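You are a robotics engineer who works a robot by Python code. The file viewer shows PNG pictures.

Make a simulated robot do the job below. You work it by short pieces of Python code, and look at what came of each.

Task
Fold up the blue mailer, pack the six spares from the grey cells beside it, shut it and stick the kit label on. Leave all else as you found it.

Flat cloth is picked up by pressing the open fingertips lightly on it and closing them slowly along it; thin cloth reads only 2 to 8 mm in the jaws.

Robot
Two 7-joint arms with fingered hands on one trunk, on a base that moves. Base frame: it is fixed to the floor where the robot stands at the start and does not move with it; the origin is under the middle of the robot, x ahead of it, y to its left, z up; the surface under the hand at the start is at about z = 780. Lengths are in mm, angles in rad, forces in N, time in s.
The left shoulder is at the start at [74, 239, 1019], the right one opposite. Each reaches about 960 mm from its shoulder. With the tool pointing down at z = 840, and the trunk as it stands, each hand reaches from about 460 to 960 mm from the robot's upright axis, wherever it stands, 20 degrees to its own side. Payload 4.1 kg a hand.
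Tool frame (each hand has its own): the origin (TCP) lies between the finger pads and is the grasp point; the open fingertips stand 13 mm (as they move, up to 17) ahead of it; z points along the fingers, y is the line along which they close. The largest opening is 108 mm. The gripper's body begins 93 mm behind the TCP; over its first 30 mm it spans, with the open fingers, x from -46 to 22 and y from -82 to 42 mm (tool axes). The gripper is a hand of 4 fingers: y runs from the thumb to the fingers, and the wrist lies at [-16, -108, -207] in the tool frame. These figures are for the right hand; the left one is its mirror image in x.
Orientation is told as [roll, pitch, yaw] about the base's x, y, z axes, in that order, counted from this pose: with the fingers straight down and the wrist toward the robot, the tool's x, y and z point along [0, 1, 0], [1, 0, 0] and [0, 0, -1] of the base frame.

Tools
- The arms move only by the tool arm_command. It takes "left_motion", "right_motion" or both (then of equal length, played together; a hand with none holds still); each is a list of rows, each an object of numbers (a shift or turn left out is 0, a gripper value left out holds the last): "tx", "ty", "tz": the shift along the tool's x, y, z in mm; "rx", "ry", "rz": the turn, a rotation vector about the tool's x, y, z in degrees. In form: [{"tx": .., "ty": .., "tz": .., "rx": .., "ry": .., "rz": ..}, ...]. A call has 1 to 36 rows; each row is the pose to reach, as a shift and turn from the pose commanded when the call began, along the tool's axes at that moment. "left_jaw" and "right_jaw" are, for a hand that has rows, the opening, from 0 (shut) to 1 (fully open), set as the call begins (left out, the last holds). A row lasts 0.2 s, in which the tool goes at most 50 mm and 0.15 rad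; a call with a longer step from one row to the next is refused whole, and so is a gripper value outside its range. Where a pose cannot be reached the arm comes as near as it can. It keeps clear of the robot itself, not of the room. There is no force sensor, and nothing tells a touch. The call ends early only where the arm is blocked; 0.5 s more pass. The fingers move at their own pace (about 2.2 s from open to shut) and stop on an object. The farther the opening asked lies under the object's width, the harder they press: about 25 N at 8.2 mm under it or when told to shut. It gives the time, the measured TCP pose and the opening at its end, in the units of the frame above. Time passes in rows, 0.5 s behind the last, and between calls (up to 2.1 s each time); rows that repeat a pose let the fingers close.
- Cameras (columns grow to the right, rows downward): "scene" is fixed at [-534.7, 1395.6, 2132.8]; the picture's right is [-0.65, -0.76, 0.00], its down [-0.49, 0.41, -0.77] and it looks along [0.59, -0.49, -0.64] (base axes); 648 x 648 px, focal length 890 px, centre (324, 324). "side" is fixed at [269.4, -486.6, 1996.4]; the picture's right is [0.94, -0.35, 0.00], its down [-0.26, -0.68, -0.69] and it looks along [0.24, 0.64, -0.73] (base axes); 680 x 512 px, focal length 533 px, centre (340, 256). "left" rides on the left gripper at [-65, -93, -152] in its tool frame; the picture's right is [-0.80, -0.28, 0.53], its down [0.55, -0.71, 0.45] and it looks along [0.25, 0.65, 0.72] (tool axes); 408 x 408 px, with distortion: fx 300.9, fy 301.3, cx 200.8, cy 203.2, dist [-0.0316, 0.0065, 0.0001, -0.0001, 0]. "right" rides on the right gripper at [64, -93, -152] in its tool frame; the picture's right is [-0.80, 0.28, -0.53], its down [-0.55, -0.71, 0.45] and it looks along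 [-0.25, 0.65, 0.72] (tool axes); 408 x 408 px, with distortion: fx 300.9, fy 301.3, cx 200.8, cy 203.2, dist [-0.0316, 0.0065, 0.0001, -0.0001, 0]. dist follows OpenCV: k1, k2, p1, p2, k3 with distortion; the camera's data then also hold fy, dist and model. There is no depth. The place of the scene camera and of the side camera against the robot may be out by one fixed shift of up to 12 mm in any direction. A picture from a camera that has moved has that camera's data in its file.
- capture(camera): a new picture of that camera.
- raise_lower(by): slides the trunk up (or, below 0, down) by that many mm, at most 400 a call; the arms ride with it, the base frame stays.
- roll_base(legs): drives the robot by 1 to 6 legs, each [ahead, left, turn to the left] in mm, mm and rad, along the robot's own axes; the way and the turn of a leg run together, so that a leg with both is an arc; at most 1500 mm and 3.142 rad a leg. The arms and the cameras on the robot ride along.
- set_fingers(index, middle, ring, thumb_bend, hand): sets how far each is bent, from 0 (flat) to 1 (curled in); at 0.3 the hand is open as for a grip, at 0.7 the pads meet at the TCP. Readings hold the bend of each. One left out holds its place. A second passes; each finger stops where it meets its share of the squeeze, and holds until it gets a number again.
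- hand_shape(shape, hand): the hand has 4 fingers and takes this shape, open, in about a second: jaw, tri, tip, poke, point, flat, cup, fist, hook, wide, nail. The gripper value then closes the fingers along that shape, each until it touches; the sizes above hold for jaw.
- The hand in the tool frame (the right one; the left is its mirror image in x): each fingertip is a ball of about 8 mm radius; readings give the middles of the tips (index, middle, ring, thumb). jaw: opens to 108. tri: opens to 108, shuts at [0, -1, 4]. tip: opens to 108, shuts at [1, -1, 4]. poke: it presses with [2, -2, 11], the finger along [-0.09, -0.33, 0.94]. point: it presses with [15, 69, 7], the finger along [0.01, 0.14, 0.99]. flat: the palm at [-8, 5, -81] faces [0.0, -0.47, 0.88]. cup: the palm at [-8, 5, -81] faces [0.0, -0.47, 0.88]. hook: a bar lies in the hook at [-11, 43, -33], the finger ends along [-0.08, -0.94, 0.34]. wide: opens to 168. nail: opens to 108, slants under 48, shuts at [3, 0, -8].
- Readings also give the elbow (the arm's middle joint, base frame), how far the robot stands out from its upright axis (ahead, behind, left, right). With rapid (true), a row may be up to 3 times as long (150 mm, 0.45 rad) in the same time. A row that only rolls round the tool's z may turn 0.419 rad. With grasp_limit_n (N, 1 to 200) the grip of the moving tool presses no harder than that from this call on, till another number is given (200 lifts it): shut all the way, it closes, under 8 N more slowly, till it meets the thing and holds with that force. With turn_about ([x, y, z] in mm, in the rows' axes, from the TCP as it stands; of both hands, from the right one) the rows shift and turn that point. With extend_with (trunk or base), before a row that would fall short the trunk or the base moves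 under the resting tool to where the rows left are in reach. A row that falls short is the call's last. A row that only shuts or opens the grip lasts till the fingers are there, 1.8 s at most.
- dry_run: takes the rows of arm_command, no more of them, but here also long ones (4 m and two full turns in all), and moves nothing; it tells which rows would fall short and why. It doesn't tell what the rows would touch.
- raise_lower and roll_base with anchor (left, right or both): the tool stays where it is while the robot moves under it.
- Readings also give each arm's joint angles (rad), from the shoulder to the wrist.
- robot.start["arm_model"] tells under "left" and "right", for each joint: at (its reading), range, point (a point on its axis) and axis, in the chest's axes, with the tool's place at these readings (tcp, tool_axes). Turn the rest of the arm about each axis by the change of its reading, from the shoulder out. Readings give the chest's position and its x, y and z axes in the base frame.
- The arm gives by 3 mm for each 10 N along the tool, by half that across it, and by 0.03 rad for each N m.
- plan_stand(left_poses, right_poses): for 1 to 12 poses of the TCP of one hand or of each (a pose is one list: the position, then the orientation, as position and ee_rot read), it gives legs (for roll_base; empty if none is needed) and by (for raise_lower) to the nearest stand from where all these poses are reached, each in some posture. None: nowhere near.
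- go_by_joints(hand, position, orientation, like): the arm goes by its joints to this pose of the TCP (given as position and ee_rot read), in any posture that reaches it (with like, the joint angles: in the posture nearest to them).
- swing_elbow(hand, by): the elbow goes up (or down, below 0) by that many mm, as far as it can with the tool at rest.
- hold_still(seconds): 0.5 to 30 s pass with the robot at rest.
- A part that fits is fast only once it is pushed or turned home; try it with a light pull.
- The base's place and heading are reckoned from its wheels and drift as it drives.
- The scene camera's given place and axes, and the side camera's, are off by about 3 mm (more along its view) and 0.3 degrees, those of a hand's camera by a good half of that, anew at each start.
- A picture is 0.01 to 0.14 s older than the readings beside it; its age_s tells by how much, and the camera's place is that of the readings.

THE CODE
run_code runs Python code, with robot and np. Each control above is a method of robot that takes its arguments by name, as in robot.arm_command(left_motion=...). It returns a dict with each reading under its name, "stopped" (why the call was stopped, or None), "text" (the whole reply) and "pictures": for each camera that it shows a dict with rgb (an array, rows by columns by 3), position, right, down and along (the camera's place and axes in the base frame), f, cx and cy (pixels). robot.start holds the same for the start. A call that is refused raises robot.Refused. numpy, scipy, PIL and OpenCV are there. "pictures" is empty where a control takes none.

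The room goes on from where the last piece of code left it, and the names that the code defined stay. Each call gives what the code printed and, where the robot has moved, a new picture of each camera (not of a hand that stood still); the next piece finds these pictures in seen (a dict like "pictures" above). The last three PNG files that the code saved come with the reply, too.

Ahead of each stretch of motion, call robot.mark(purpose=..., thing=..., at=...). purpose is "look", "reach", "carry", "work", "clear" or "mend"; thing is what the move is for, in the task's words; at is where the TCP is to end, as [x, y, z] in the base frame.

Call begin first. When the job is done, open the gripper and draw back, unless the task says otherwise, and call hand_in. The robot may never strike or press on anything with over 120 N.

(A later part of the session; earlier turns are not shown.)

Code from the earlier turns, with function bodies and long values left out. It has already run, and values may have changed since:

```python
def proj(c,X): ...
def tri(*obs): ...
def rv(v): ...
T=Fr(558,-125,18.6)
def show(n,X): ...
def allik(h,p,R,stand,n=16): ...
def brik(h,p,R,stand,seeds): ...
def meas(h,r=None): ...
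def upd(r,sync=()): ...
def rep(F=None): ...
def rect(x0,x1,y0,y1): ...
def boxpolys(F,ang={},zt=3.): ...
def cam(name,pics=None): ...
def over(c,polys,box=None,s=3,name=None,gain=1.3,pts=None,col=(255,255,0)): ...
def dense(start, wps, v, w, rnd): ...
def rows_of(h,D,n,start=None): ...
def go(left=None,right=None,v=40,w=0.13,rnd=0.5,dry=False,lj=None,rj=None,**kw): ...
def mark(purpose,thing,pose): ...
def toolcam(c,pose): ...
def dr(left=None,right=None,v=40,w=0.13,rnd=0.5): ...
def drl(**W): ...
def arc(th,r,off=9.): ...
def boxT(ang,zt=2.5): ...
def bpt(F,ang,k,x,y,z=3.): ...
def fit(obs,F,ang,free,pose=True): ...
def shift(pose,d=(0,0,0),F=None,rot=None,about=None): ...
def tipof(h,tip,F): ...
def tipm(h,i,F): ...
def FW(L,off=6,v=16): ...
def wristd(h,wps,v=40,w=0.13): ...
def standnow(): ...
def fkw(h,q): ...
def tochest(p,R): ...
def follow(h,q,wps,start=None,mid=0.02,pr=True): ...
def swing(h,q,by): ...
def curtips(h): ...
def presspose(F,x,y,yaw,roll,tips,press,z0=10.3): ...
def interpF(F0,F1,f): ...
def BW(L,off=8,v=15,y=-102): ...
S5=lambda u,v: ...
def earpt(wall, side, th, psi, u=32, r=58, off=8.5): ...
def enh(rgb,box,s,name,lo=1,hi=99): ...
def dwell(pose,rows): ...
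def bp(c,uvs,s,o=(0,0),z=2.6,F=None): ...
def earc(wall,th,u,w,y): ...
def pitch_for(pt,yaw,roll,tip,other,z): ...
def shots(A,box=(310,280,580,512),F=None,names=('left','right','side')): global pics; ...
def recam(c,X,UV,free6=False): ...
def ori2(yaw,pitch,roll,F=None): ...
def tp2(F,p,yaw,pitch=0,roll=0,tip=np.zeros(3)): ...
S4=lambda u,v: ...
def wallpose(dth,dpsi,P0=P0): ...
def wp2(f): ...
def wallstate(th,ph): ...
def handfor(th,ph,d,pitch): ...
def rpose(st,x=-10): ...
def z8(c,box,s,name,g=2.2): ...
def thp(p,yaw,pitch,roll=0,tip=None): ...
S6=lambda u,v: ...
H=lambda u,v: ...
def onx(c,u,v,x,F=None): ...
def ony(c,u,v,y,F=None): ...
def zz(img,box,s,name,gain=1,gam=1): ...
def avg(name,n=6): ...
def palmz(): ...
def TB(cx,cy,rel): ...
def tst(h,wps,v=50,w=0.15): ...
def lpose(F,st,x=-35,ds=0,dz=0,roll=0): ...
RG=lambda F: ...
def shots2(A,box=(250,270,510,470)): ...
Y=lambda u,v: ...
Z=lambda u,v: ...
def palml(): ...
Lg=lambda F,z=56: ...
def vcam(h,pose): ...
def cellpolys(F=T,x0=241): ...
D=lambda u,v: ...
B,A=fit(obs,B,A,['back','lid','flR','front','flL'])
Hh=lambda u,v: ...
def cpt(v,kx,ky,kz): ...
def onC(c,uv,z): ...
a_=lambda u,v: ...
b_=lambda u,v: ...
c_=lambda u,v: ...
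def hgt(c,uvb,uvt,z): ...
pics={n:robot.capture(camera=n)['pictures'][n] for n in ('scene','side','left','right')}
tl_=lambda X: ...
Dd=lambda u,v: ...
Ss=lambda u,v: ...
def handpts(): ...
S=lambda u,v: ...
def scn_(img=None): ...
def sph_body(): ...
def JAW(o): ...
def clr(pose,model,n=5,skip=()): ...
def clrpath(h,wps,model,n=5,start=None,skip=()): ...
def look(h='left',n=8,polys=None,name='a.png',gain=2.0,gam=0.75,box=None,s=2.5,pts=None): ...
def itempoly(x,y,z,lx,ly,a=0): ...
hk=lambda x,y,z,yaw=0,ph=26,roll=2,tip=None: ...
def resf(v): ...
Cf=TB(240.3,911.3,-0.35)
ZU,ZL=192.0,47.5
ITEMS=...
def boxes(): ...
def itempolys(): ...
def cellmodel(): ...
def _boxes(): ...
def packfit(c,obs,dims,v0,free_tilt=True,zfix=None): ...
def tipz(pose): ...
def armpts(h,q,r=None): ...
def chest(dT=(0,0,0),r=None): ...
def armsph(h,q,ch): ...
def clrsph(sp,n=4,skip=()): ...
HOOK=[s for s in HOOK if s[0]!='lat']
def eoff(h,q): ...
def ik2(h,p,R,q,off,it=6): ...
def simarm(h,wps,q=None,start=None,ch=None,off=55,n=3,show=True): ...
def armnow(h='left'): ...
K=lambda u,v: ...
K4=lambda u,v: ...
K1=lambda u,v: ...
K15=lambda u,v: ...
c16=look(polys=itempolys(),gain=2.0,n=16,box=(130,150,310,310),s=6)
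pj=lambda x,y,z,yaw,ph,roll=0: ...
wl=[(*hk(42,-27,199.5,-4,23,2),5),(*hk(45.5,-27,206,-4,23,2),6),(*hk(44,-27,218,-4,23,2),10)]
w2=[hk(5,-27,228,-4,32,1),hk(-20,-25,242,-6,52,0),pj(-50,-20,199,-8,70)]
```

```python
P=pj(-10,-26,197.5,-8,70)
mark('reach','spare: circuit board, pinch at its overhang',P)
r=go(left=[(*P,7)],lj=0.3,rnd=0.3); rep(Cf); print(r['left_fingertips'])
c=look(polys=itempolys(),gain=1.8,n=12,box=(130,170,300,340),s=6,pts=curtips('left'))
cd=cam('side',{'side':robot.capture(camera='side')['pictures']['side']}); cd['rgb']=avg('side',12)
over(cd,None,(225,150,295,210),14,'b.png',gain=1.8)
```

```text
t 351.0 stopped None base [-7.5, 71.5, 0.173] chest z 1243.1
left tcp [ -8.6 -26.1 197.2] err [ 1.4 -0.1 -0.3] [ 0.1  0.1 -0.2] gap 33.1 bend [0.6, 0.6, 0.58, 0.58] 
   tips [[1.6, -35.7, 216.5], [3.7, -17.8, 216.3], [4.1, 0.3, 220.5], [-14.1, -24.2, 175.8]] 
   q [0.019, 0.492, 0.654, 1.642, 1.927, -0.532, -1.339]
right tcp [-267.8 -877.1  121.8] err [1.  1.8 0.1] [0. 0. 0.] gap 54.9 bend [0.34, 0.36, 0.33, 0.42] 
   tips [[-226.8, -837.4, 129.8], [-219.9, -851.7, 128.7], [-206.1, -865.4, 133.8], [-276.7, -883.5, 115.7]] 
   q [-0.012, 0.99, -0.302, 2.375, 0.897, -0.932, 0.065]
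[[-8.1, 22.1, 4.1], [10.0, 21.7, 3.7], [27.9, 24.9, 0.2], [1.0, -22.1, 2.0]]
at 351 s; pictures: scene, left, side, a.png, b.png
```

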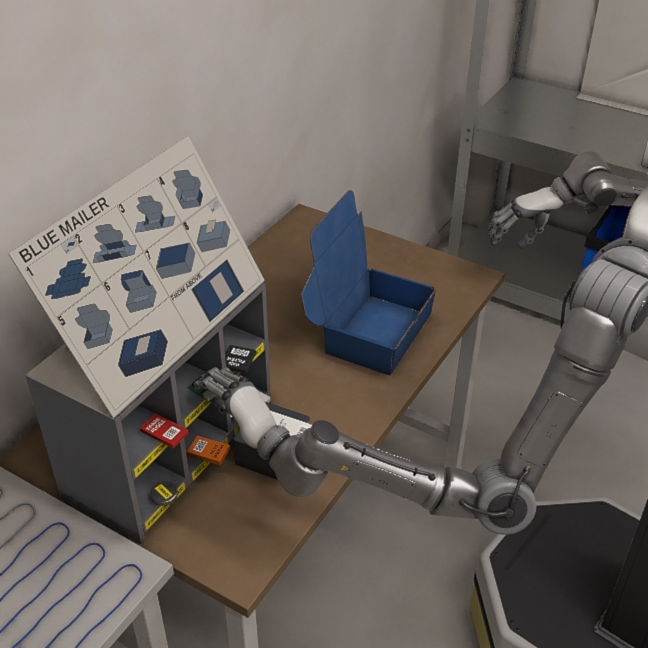

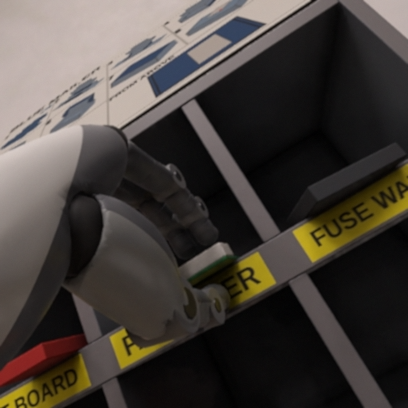

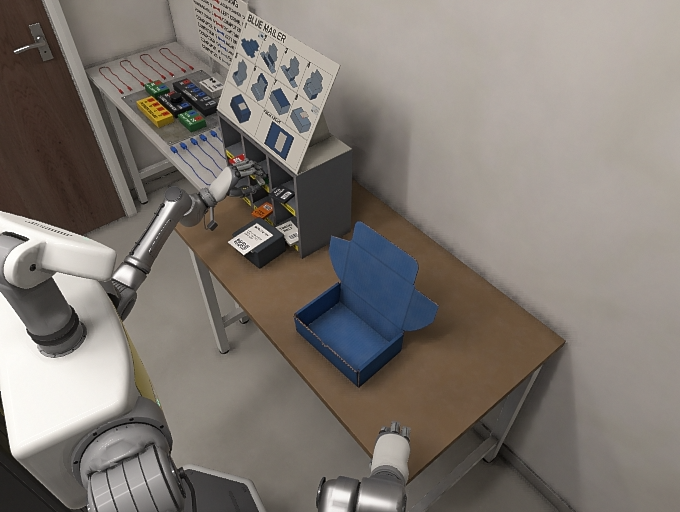

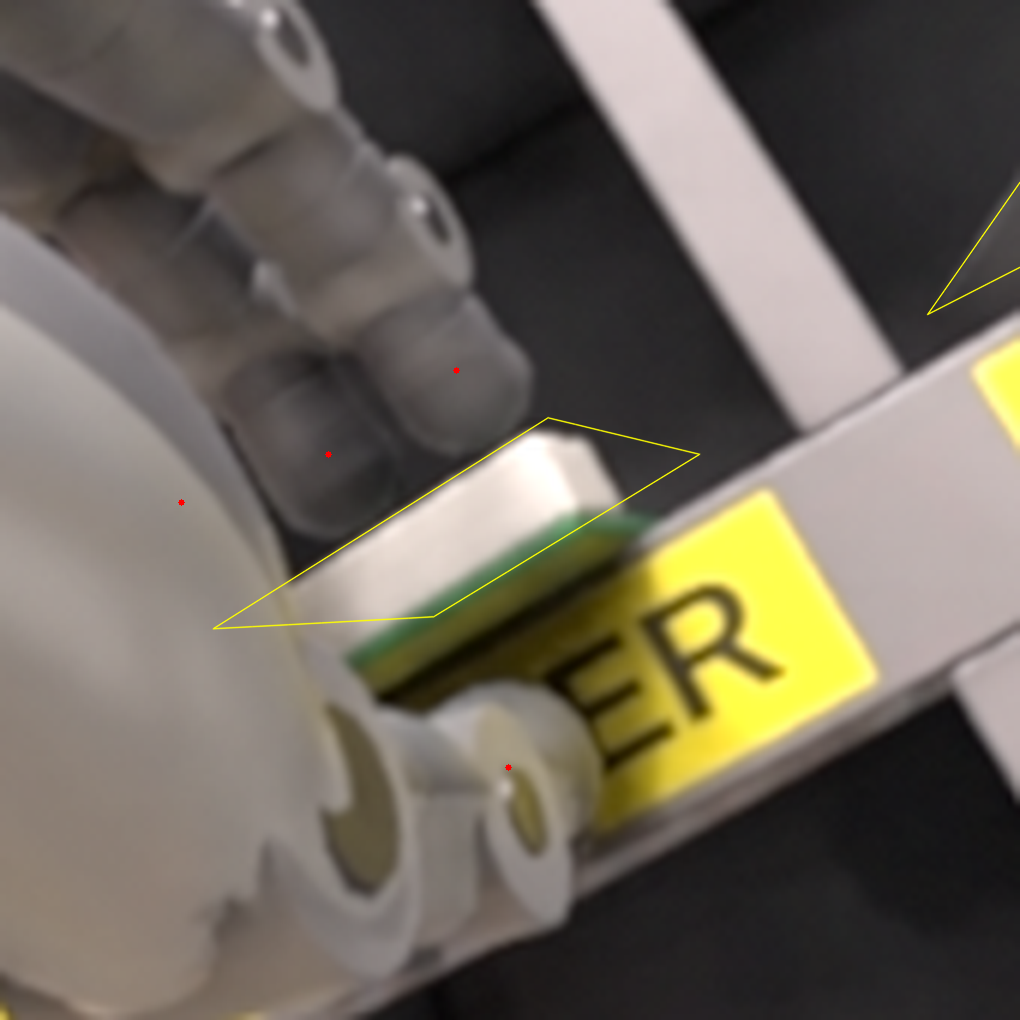

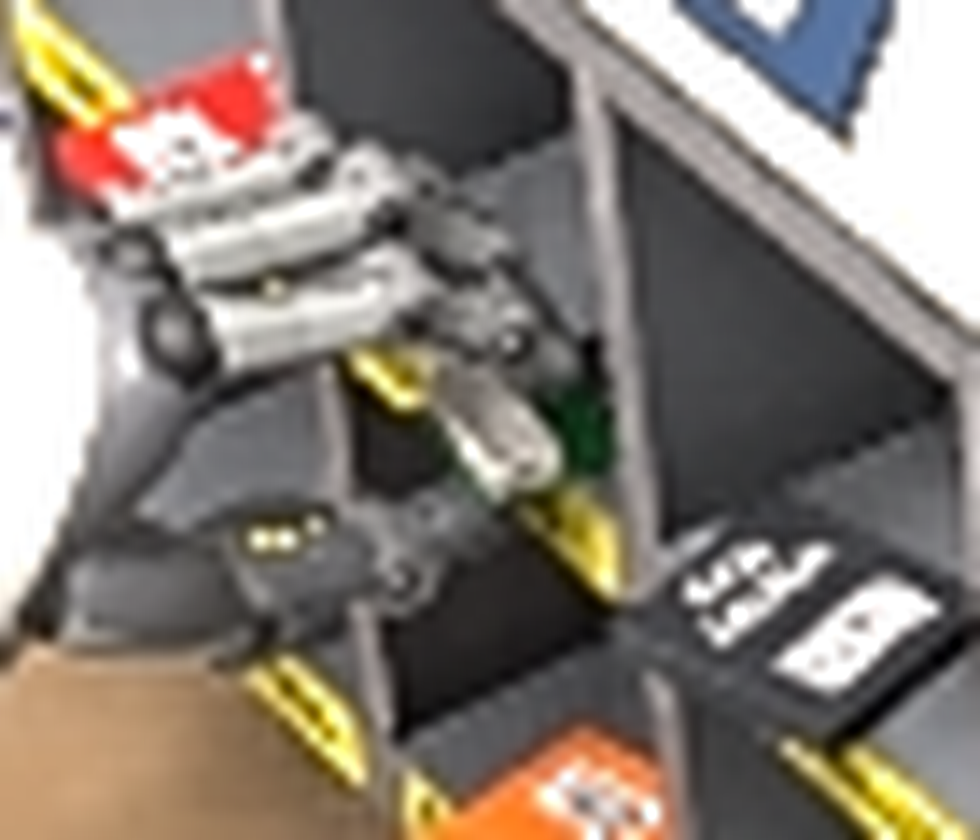

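```python
P=pj(-10.5,-26,198.5,-8,70)
mark('reach','spare: pinch the circuit board',P)
r=go(left=[(*P,1),dwell(P,5)],lj=0,grasp_limit_n=12,rnd=0); rep(Cf); print(r['left_fingertips'])
c=look(polys=None,gain=1.8,n=8,box=(130,170,300,340),s=6,name='b.png')
if 4<r['left_finger_gap']<20:
    wl=[(*pj(-13,-26,207,-8,71),8),(*pj(-35,-25,216,-8,71),16),(*pj(-62,-25,220,-9,70),20)]
    mark('carry','spare: circuit board into the mailer',wl[-1])
    r=go(left=wl,rnd=0.35); rep(Cf); print(r['left_fingertips'])
c=look(polys=None,gain=1.8,n=8,box=(130,170,300,340),s=6)
cd=cam('side',{'side':robot.capture(camera='side')['pictures']['side']}); cd['rgb']=avg('side',12)
over(cd,None,(205,145,295,215),12,'c.png',gain=1.8)
```

```text
t 353.9 stopped None base [-7.5, 71.5, 0.173] chest z 1243.1
left tcp [-10.5 -26.6 199. ] err [-0.  -0.6  0.5] [ 0.1  0.  -0.2] gap 6.0 bend [0.67, 0.67, 0.71, 0.67] 
   tips [[-3.2, -36.4, 207.5], [-1.1, -17.6, 207.2], [-4.8, 1.2, 203.6], [-11.6, -26.2, 185.0]] 
   q [0.019, 0.492, 0.654, 1.646, 1.927, -0.532, -1.337]
right tcp [-267.9 -877.3  121.8] err [0.9 1.6 0.1] [0. 0. 0.] gap 54.9 bend [0.34, 0.36, 0.33, 0.42] 
   tips [[-226.8, -837.6, 129.8], [-220.0, -851.9, 128.7], [-206.1, -865.6, 133.8], [-276.8, -883.7, 115.7]] 
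   q [-0.01, 0.99, -0.302, 2.375, 0.897, -0.932, 0.065]
[[-8.7, 11.0, 5.2], [10.2, 10.5, 4.8], [28.3, 4.9, 0.1], [0.2, -13.5, 3.8]]
t 355.6 stopped None base [-7.5, 71.5, 0.173] chest z 1243.1
left tcp [-60.9 -25.4 219.9] err [ 1.1 -0.4 -0.1] [0.1 0.2 0. ] gap 5.9 bend [0.67, 0.67, 0.71, 0.67] 
   tips [[-54.1, -34.5, 228.1], [-51.2, -17.8, 228.6], [-54.7, 2.3, 224.5], [-63.1, -25.0, 207.7]] 
   q [-0.124, 0.518, 0.661, 1.81, 1.936, -0.485, -1.227]
right tcp [-267.5 -877.3  121.6] err [ 1.4  1.6 -0.1] [0. 0. 0.] gap 54.9 bend [0.34, 0.36, 0.33, 0.42] 
   tips [[-226.4, -837.7, 129.6], [-219.6, -851.9, 128.5], [-205.7, -865.6, 133.6], [-276.4, -883.7, 115.5]] 
   q [-0.01, 0.99, -0.302, 2.374, 0.897, -0.932, 0.065]
[[-8.0, 10.5, 4.8], [9.0, 11.1, 4.9], [28.3, 4.9, 0.1], [0.0, -12.2, 2.1]]
at 356 s; pictures: scene, left, side, b.png, a.png, c.png
```

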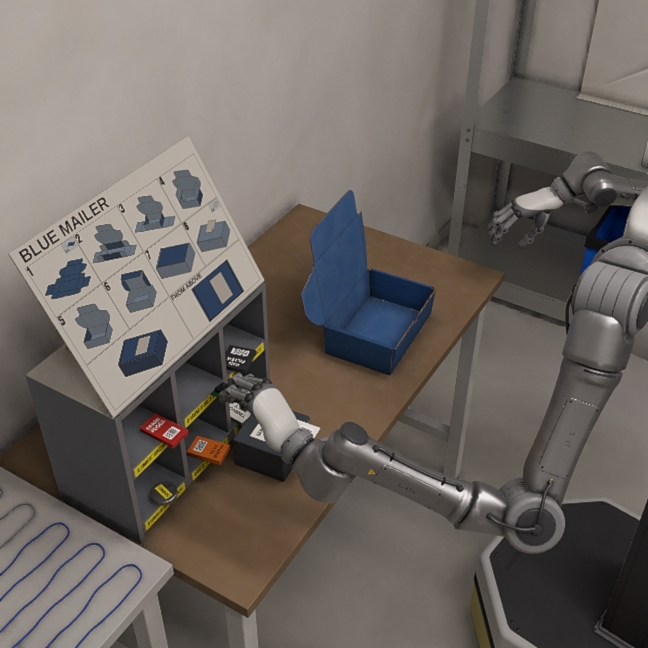

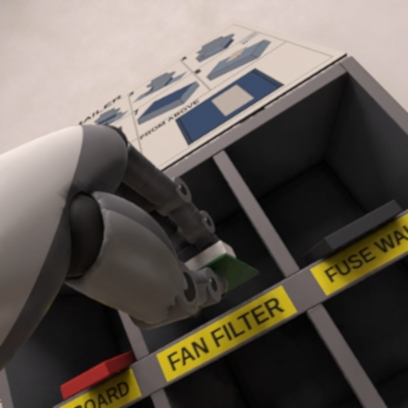

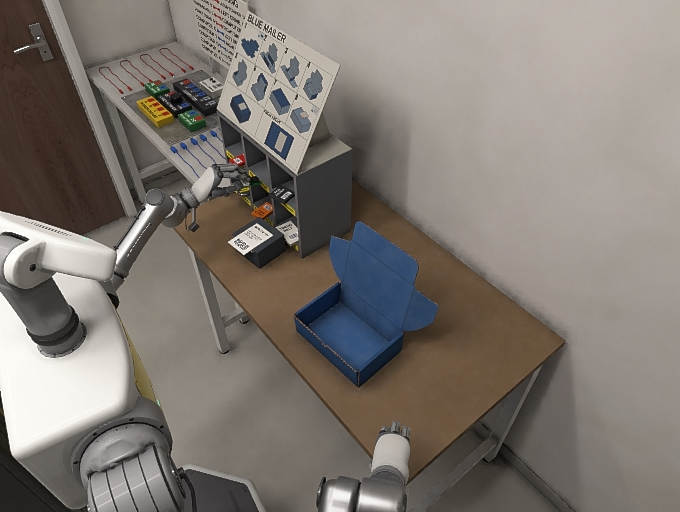

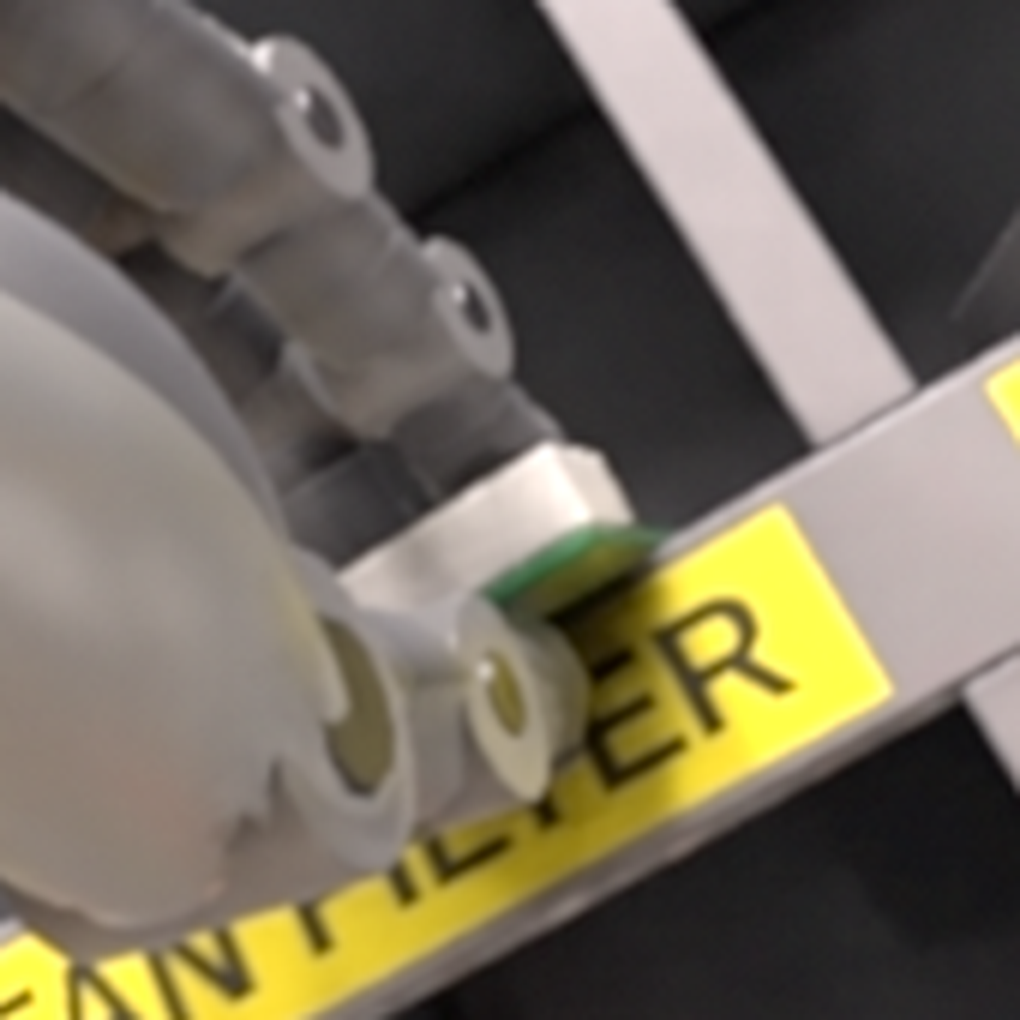

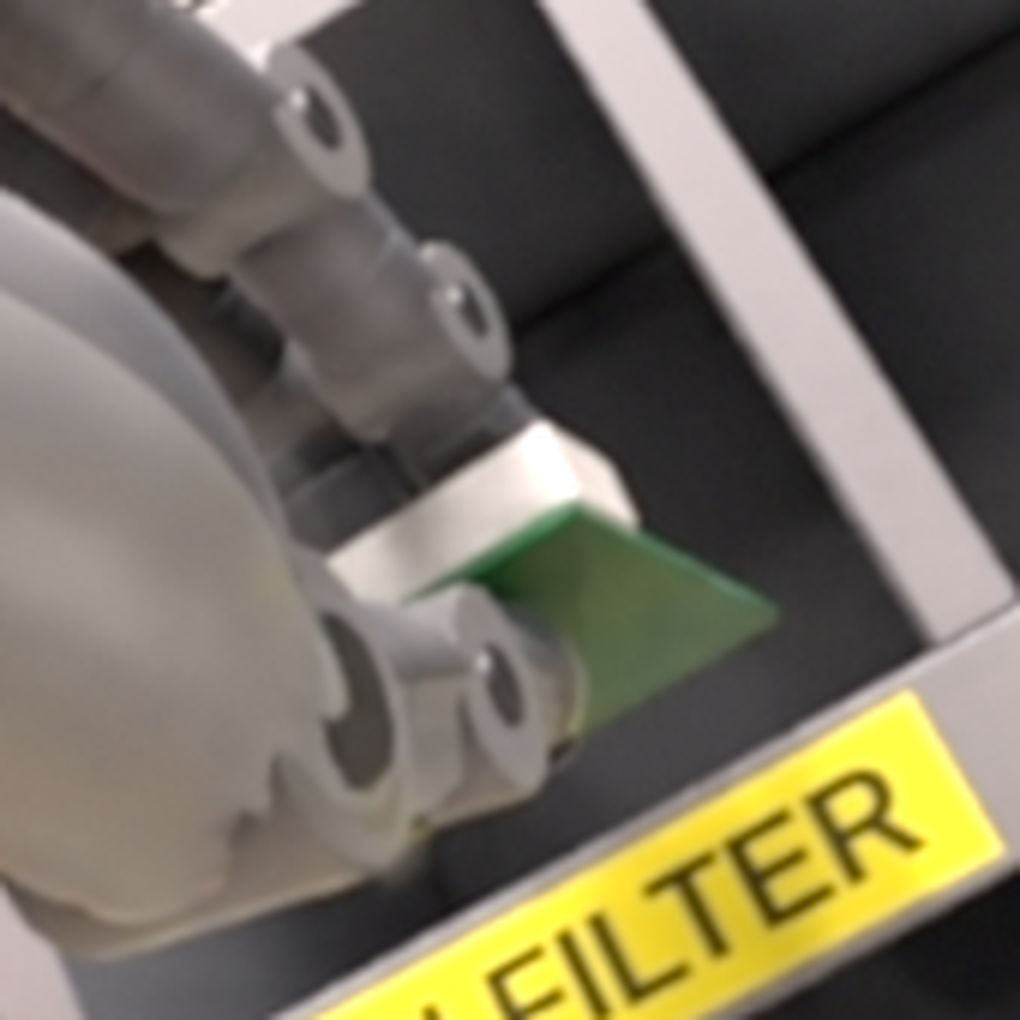

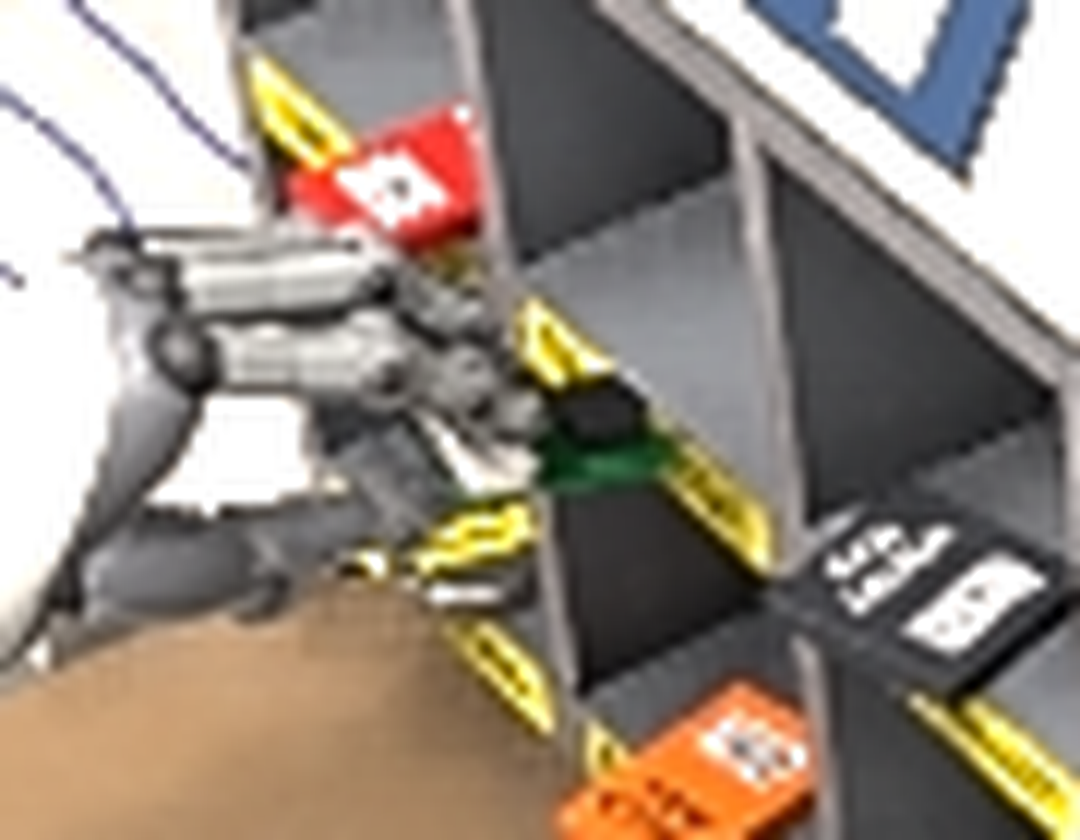

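```python
import inspect
ITEMS.pop('pcb',None)
rep(Cf); rep(B); rep(T)
shots(A,box=(200,150,560,480),names=('left','scene','side'))
```

```text
t 355.6 stopped None base [-7.5, 71.5, 0.173] chest z 1243.1
left tcp [-60.9 -25.4 219.9] err [ 1.1 -0.4 -0.1] [0.1 0.2 0. ] gap 5.9 bend [0.67, 0.67, 0.71, 0.67] 
   tips [[-54.1, -34.5, 228.1], [-51.2, -17.8, 228.6], [-54.7, 2.3, 224.5], [-63.1, -25.0, 207.7]] 
   q [-0.124, 0.518, 0.661, 1.81, 1.936, -0.485, -1.227]
right tcp [-267.5 -877.3  121.6] err [ 1.4  1.6 -0.1] [0. 0. 0.] gap 54.9 bend [0.34, 0.36, 0.33, 0.42] 
   tips [[-226.4, -837.7, 129.6], [-219.6, -851.9, 128.5], [-205.7, -865.6, 133.6], [-276.4, -883.7, 115.5]] 
   q [-0.01, 0.99, -0.302, 2.374, 0.897, -0.932, 0.065]
t 355.6 stopped None base [-7.5, 71.5, 0.173] chest z 1243.1
left tcp [ 69.4 508.4 219.9] err [ 1.1 -0.5 -0.1] [0.1 0.2 0. ] gap 5.9 bend [0.67, 0.67, 0.71, 0.67] 
   tips [[75.3, 498.6, 228.1], [79.7, 515.0, 228.6], [78.1, 535.3, 224.5], [67.2, 508.9, 207.7]] 
   q [-0.124, 0.518, 0.661, 1.81, 1.936, -0.485, -1.227]
right tcp [-215.2 -320.8  121.6] err [ 1.5  1.4 -0.1] [0. 0. 0.] gap 54.9 bend [0.34, 0.36, 0.33, 0.42] 
   tips [[-170.7, -285.1, 129.6], [-165.1, -300.0, 128.5], [-152.6, -314.9, 133.6], [-224.7, -326.3, 115.5]] 
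   q [-0.01, 0.99, -0.302, 2.374, 0.897, -0.932, 0.065]
t 355.6 stopped None base [-7.5, 71.5, 0.173] chest z 1243.1
left tcp [179.3 886.3 219.9] err [ 1.1 -0.4 -0.1] [0.1 0.2 0. ] gap 5.9 bend [0.67, 0.67, 0.71, 0.67] 
   tips [[186.0, 877.1, 228.1], [189.0, 893.8, 228.6], [185.6, 913.9, 224.5], [177.0, 886.7, 207.7]] 
   q [-0.124, 0.518, 0.661, 1.81, 1.936, -0.485, -1.227]
right tcp [-32.5  35.6 121.6] err [ 1.4  1.5 -0.1] [0. 0. 0.] gap 54.9 bend [0.34, 0.36, 0.33, 0.42] 
   tips [[8.8, 75.0, 129.6], [15.5, 60.7, 128.5], [29.3, 46.9, 133.6], [-41.5, 29.3, 115.5]] 
   q [-0.01, 0.99, -0.302, 2.374, 0.897, -0.932, 0.065]
at 356 s; pictures: a.png, b.png, c.png
```

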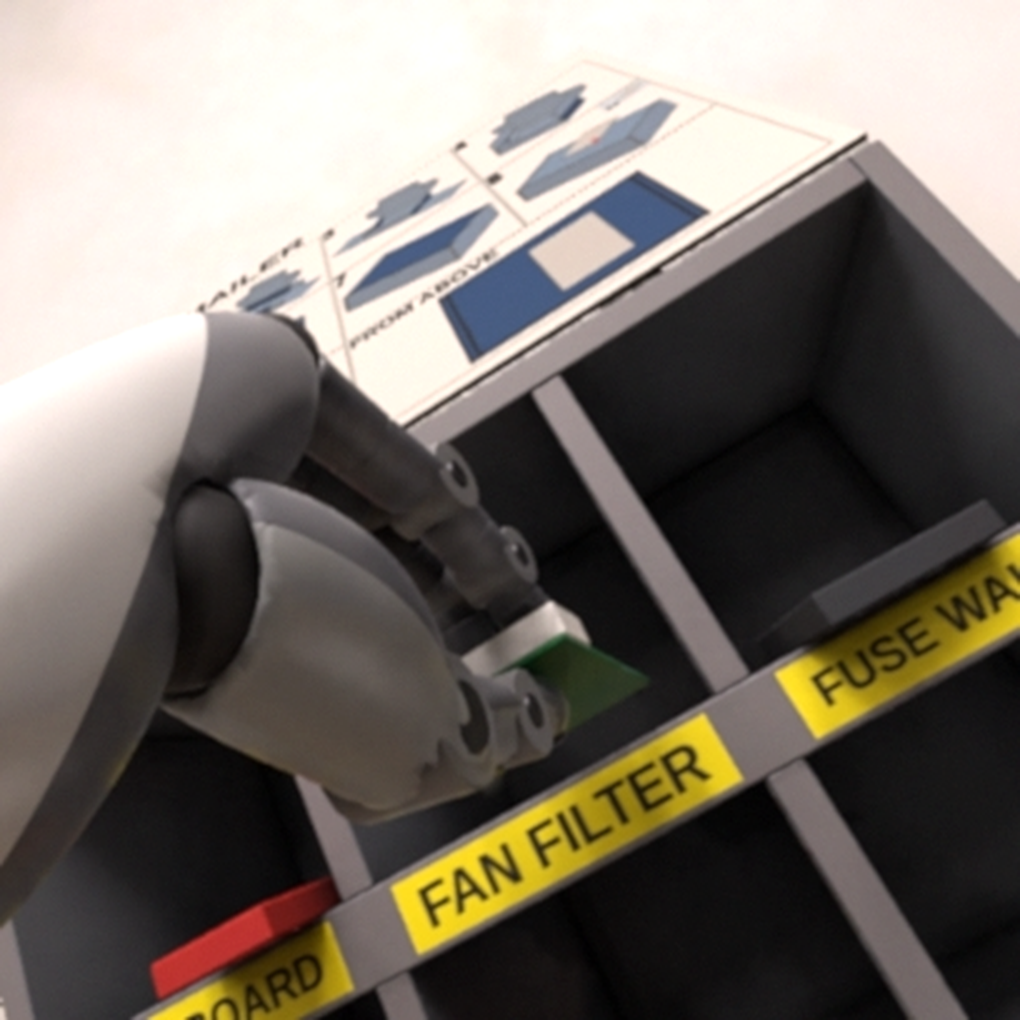

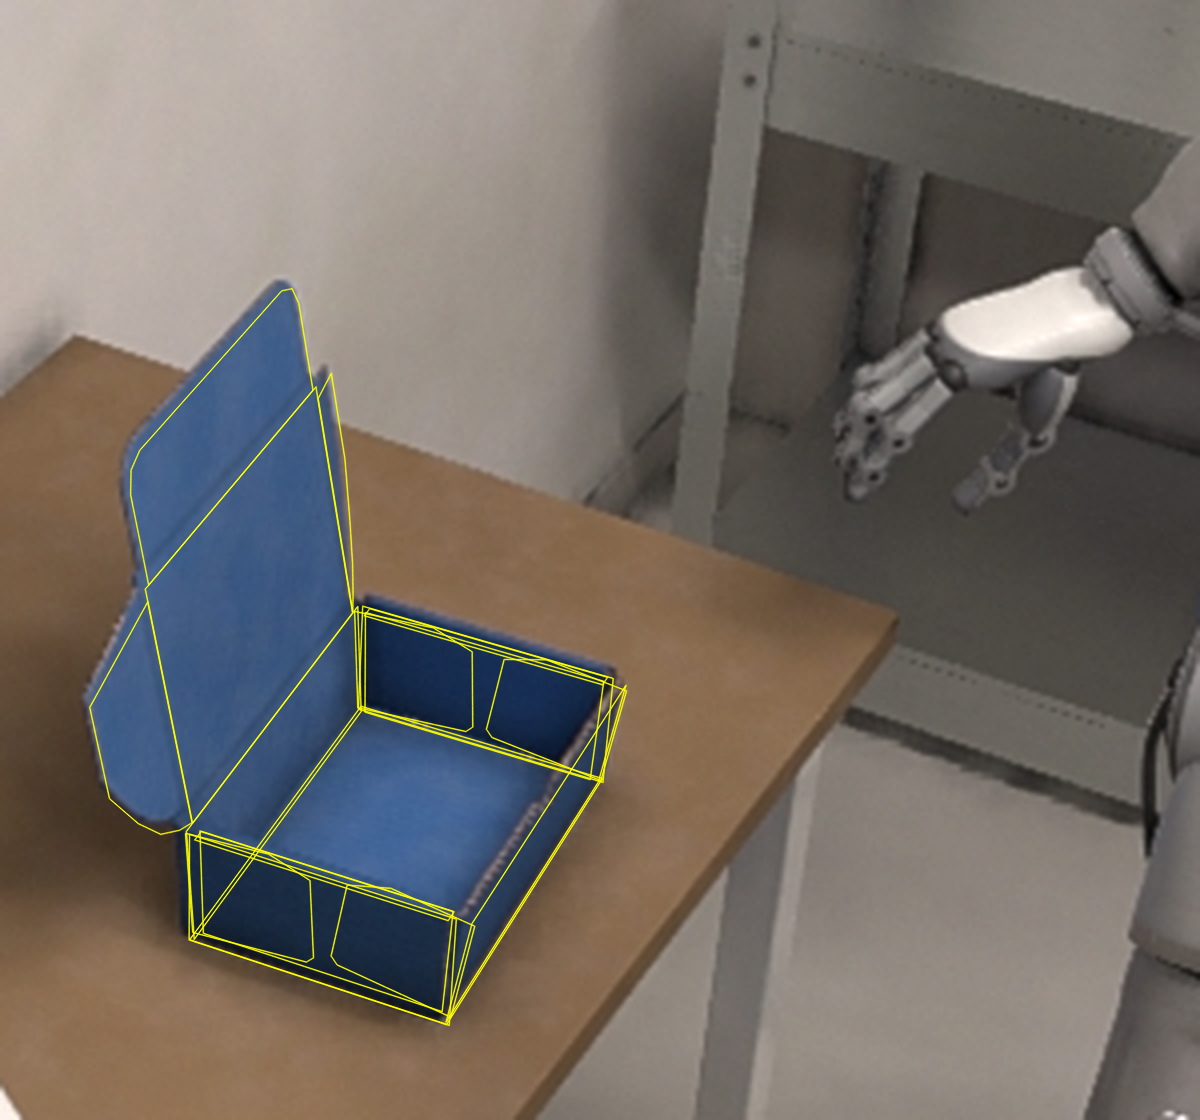

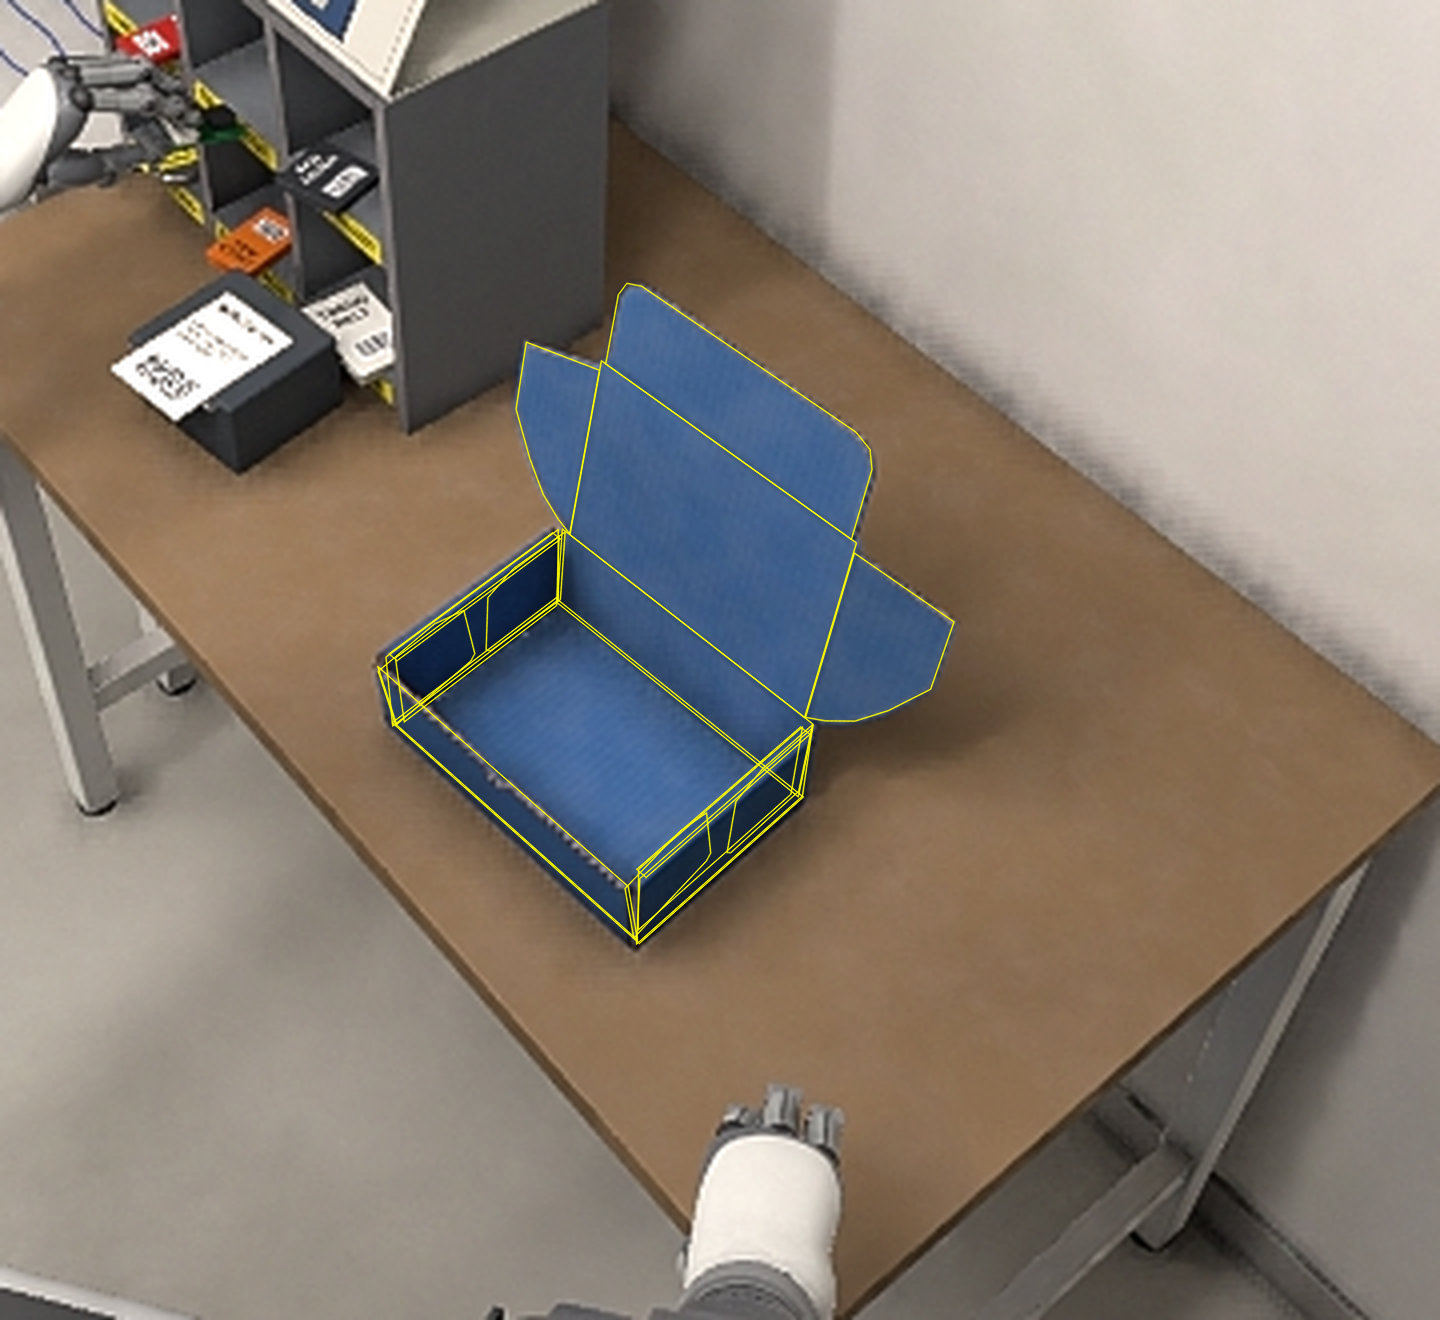

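```python
cL=look('left',8,None,'a.png',gain=1.6,gam=0.8,box=(170,220,290,320),s=9)
cS=cam('side',pics); im=avg('side',8); zz(im,(215,155,285,210),14,'b.png',1.3,0.8)
im2=avg('scene',8); c2=cam('scene',pics); u=proj(c2,meas('left')[0]); print(u)
u=np.ravel(u); zz(im2,(int(u[0])-40,int(u[1])-40,int(u[0])+40,int(u[1])+40),12,'c.png',1.3,0.8)
```

```text
[237.75279122 396.01896891]
at 356 s; pictures: a.png, b.png, c.png
```

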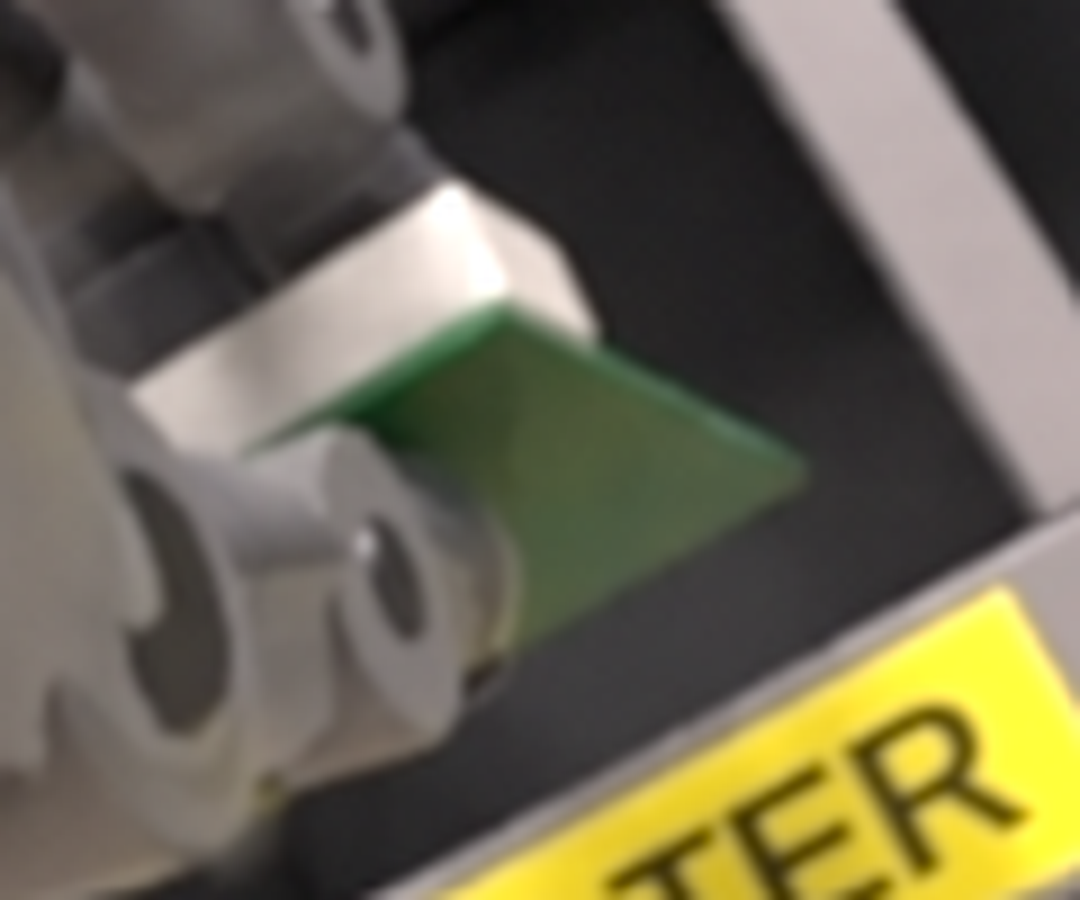

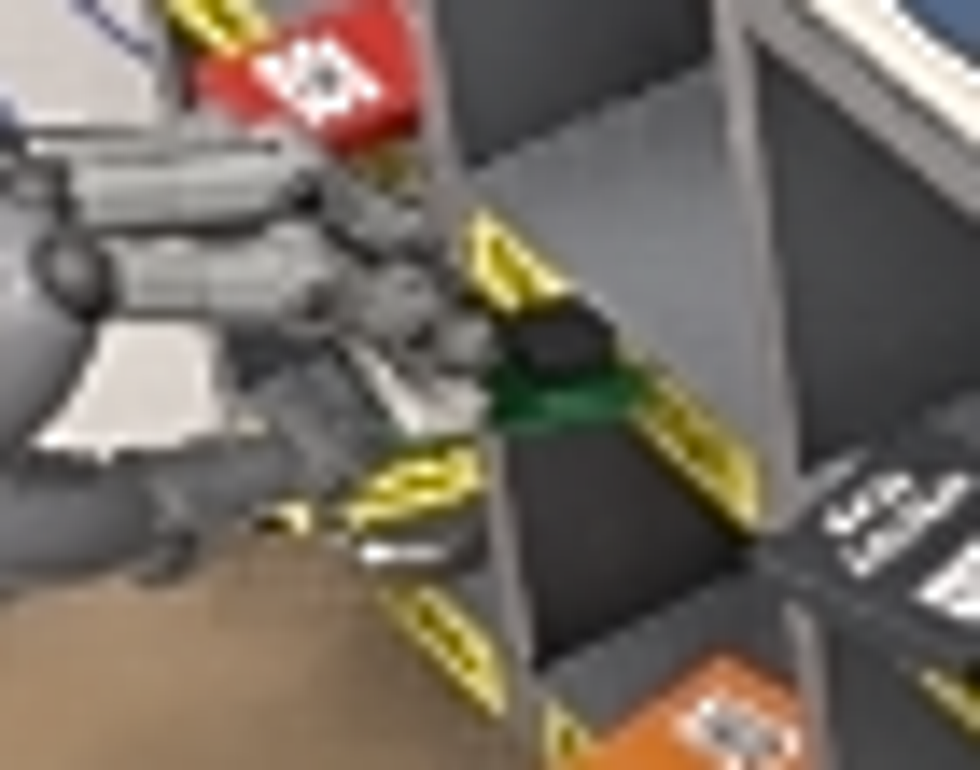

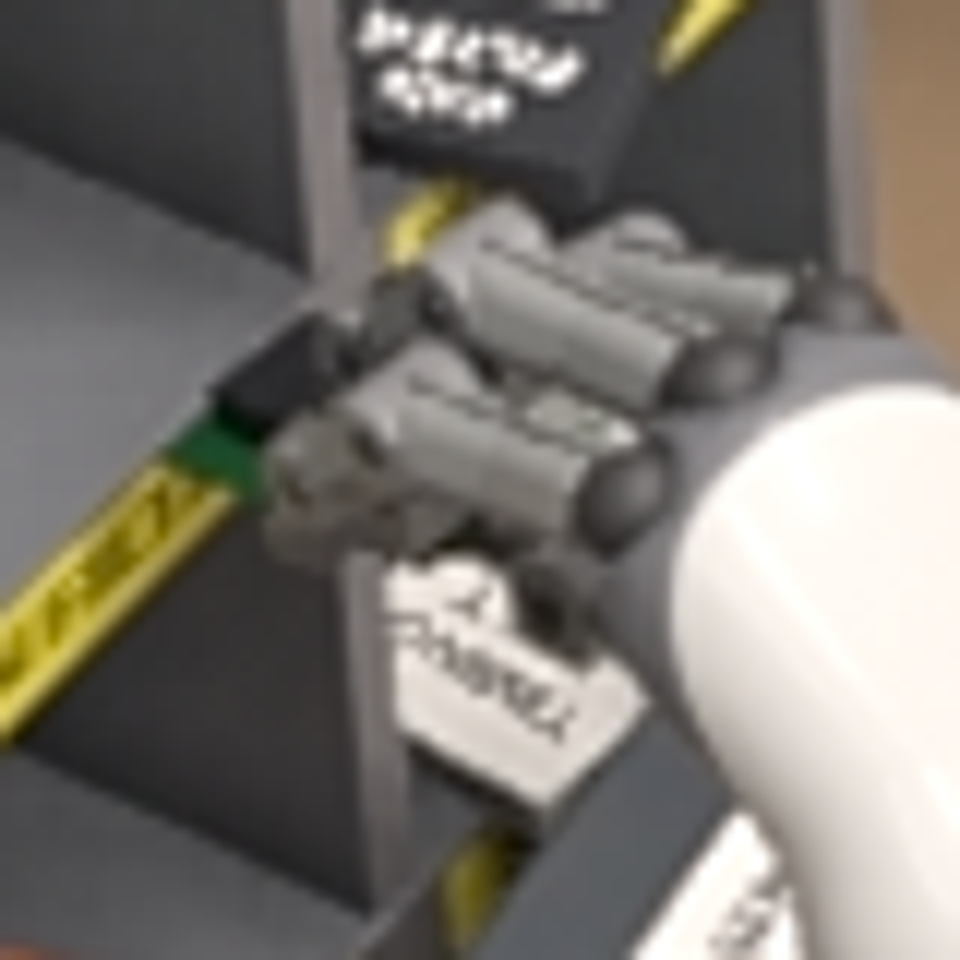

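```python
p,R=meas('left')
X,e=tri((cL,170+808/9,220+468/9),(cS,215+640/14,155+412/14)); print(Cf.l(X),R.T@(X-p),e)
X2,e=tri((cL,170+507/9,220+312/9),(cS,215+420/14,155+440/14)); print(Cf.l(X2),R.T@(X2-p),e)
pb=lambda x,y,z,yaw,ph,roll=0: tp2(B,(x,y,z),yaw,ph,roll)
for yaw in (-15,-30,-45,-60):
  for ph in (25,30,35,40):
    P=pb(15,-45,38,yaw,ph)
    print(yaw,ph,clr(P,JAW(0),2),clr(shift(P,(0,0,0)),JAW(0.4),2))
```

```text
[-22.65115666 -48.87613478 204.56336288] [-17.28094292  -0.05845854  44.17628787] [array([-1.2, -0.4]), array([0.1, 0.3])]
[-71.1317     -40.50373731 217.38363258] [-16.56404925  -5.02577798  -6.41651042] [array([-0., -0.]), array([-0.,  0.])]
-15 25 [(11.6, 'bF', 'thm'), (23.5, 'table', 'tht')] [(8.1, 'bF', 'thm'), (14.3, 'table', 'tht')]
-15 30 [(6.1, 'bF', 'thm'), (22.9, 'table', 'tht')] [(3.0, 'bF', 'thm'), (12.1, 'table', 'tht')]
-15 35 [(2.3, 'bF', 'thm'), (22.4, 'table', 'tht')] [(-0.6, 'bF', 'thm'), (10.0, 'table', 'tht')]
-15 40 [(-4.3, 'bF', 'tball'), (21.9, 'table', 'tht')] [(-4.3, 'bF', 'tball'), (8.0, 'table', 'tht')]
-30 25 [(16.5, 'bF', 'thm'), (23.5, 'table', 'tht')] [(13.4, 'bF', 'thm'), (14.3, 'table', 'tht')]
-30 30 [(11.7, 'bF', 'thm'), (22.9, 'table', 'tht')] [(8.9, 'bF', 'thm'), (12.1, 'table', 'tht')]
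-30 35 [(8.1, 'bF', 'tball'), (22.4, 'table', 'tht')] [(5.7, 'bF', 'thm'), (10.0, 'table', 'tht')]
-30 40 [(-1.4, 'bF', 'ring'), (21.9, 'table', 'tht')] [(-1.4, 'bF', 'ring'), (8.0, 'table', 'tht')]
-45 25 [(23.5, 'table', 'tht'), (24.5, 'bB', 'pip')] [(14.3, 'table', 'tht'), (15.0, 'bB', 'dip')]
-45 30 [(21.7, 'bF', 'thm'), (22.9, 'table', 'tht')] [(12.1, 'table', 'tht'), (17.1, 'bB', 'rng')]
-45 35 [(10.2, 'bF', 'ring'), (17.8, 'bL', 'hous')] [(10.0, 'table', 'tht'), (10.2, 'bF', 'ring')]
-45 40 [(-2.4, 'bF', 'ring'), (4.1, 'bL', 'hous')] [(-2.4, 'bF', 'ring'), (4.1, 'bL', 'hous')]
-60 25 [(22.3, 'bB', 'pip'), (23.5, 'table', 'tht')] [(14.3, 'table', 'tht'), (15.9, 'bB', 'dip')]
-60 30 [(22.9, 'table', 'tht'), (24.5, 'bB', 'pip')] [(12.1, 'table', 'tht'), (17.4, 'bB', 'dip')]
-60 35 [(11.7, 'bL', 'hous'), (16.4, 'bF', 'hous')] [(10.0, 'table', 'tht'), (11.7, 'bL', 'hous')]
-60 40 [(-3.7, 'bL', 'hous'), (0.6, 'bF', 'hous')] [(-3.7, 'bL', 'hous'), (0.6, 'bF', 'hous')]
at 356 s; pictures: none, as the robot has not moved
```

```python
def itemsph(L,W,y0=0,x0=0,z0=-12):
    return [('item',x0+sx*(W/2-3),y0,z,4) for sx in (-1,0,1) for z in np.linspace(z0,L-4,4)]
pt=lambda x,y,z,yaw,ph,roll=0: tp2(T,(x,y,z),yaw,ph,roll)
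PL=pb(25,-60,41,-55,33)
wp=[pt(130,760,222,-18,62),pt(120,560,190,-36,46),pb(8,-30,125,-53,34),(*pb(25,-60,75,-55,33),25),(*PL,12)]
M=JAW(0)+itemsph(44,41,x0=3)
print(clrpath('left',wp,M,5))
print(clr(PL,JAW(0.45),3), clr(shift(PL,(-12*0.574,12*0.819,-2),B),JAW(0.45),3))
for off in (55,120,165): simarm('left',wp,off=off)
print(dr(left=wp)); armnow()
```

```text
[(3.5, 'table', 'item'), (14.4, 'dark', 'item'), (17.3, 'bB', 'dip'), (20.0, 'f1', 'item'), (20.8, 'bR', 'item')]
[(6.5, 'bB', 'rng'), (12.3, 'table', 'tht'), (13.0, 'lid', 'dip')] [(10.3, 'table', 'tht'), (13.4, 'bB', 'rng'), (20.0, 'lid', 'dip')]
  q [0.23, 0.16, -0.35, 1.75, 0.61, -0.72, -0.37] a6 [-0.63, -0.7, 0.34] elbow [-481.0, -296.0, 101.0] err 0.0 [(28.8, 'bL', 'wcap'), (32.9, 'bF', 'wcap'), (111.8, 'table', 'wcap')]
  q [0.29, 0.35, -0.57, 1.74, 0.51, -0.55, -0.05] a6 [-0.75, -0.66, 0.05] elbow [-451.0, -237.0, 122.0] err 0.0 [(33.9, 'bL', 'wcap'), (39.5, 'bF', 'wcap'), (114.8, 'lid', 'wcap')]
  q [0.37, 0.49, -0.77, 1.71, 0.32, -0.41, 0.31] a6 [-0.79, -0.54, -0.28] elbow [-421.0, -198.0, 149.0] err 0.0 [(38.0, 'bF', 'fore'), (43.0, 'bL', 'wcap'), (96.0, 'table', 'fend')]
n=22 every row is in reach
arm [(140.8, 'label', 'wcap'), (152.0, 'disp', 'wcap'), (155.0, 'table', 'wcap')] off 133 a6 [-0.32 -0.29  0.9 ]
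at 356 s; pictures: scene, side
```

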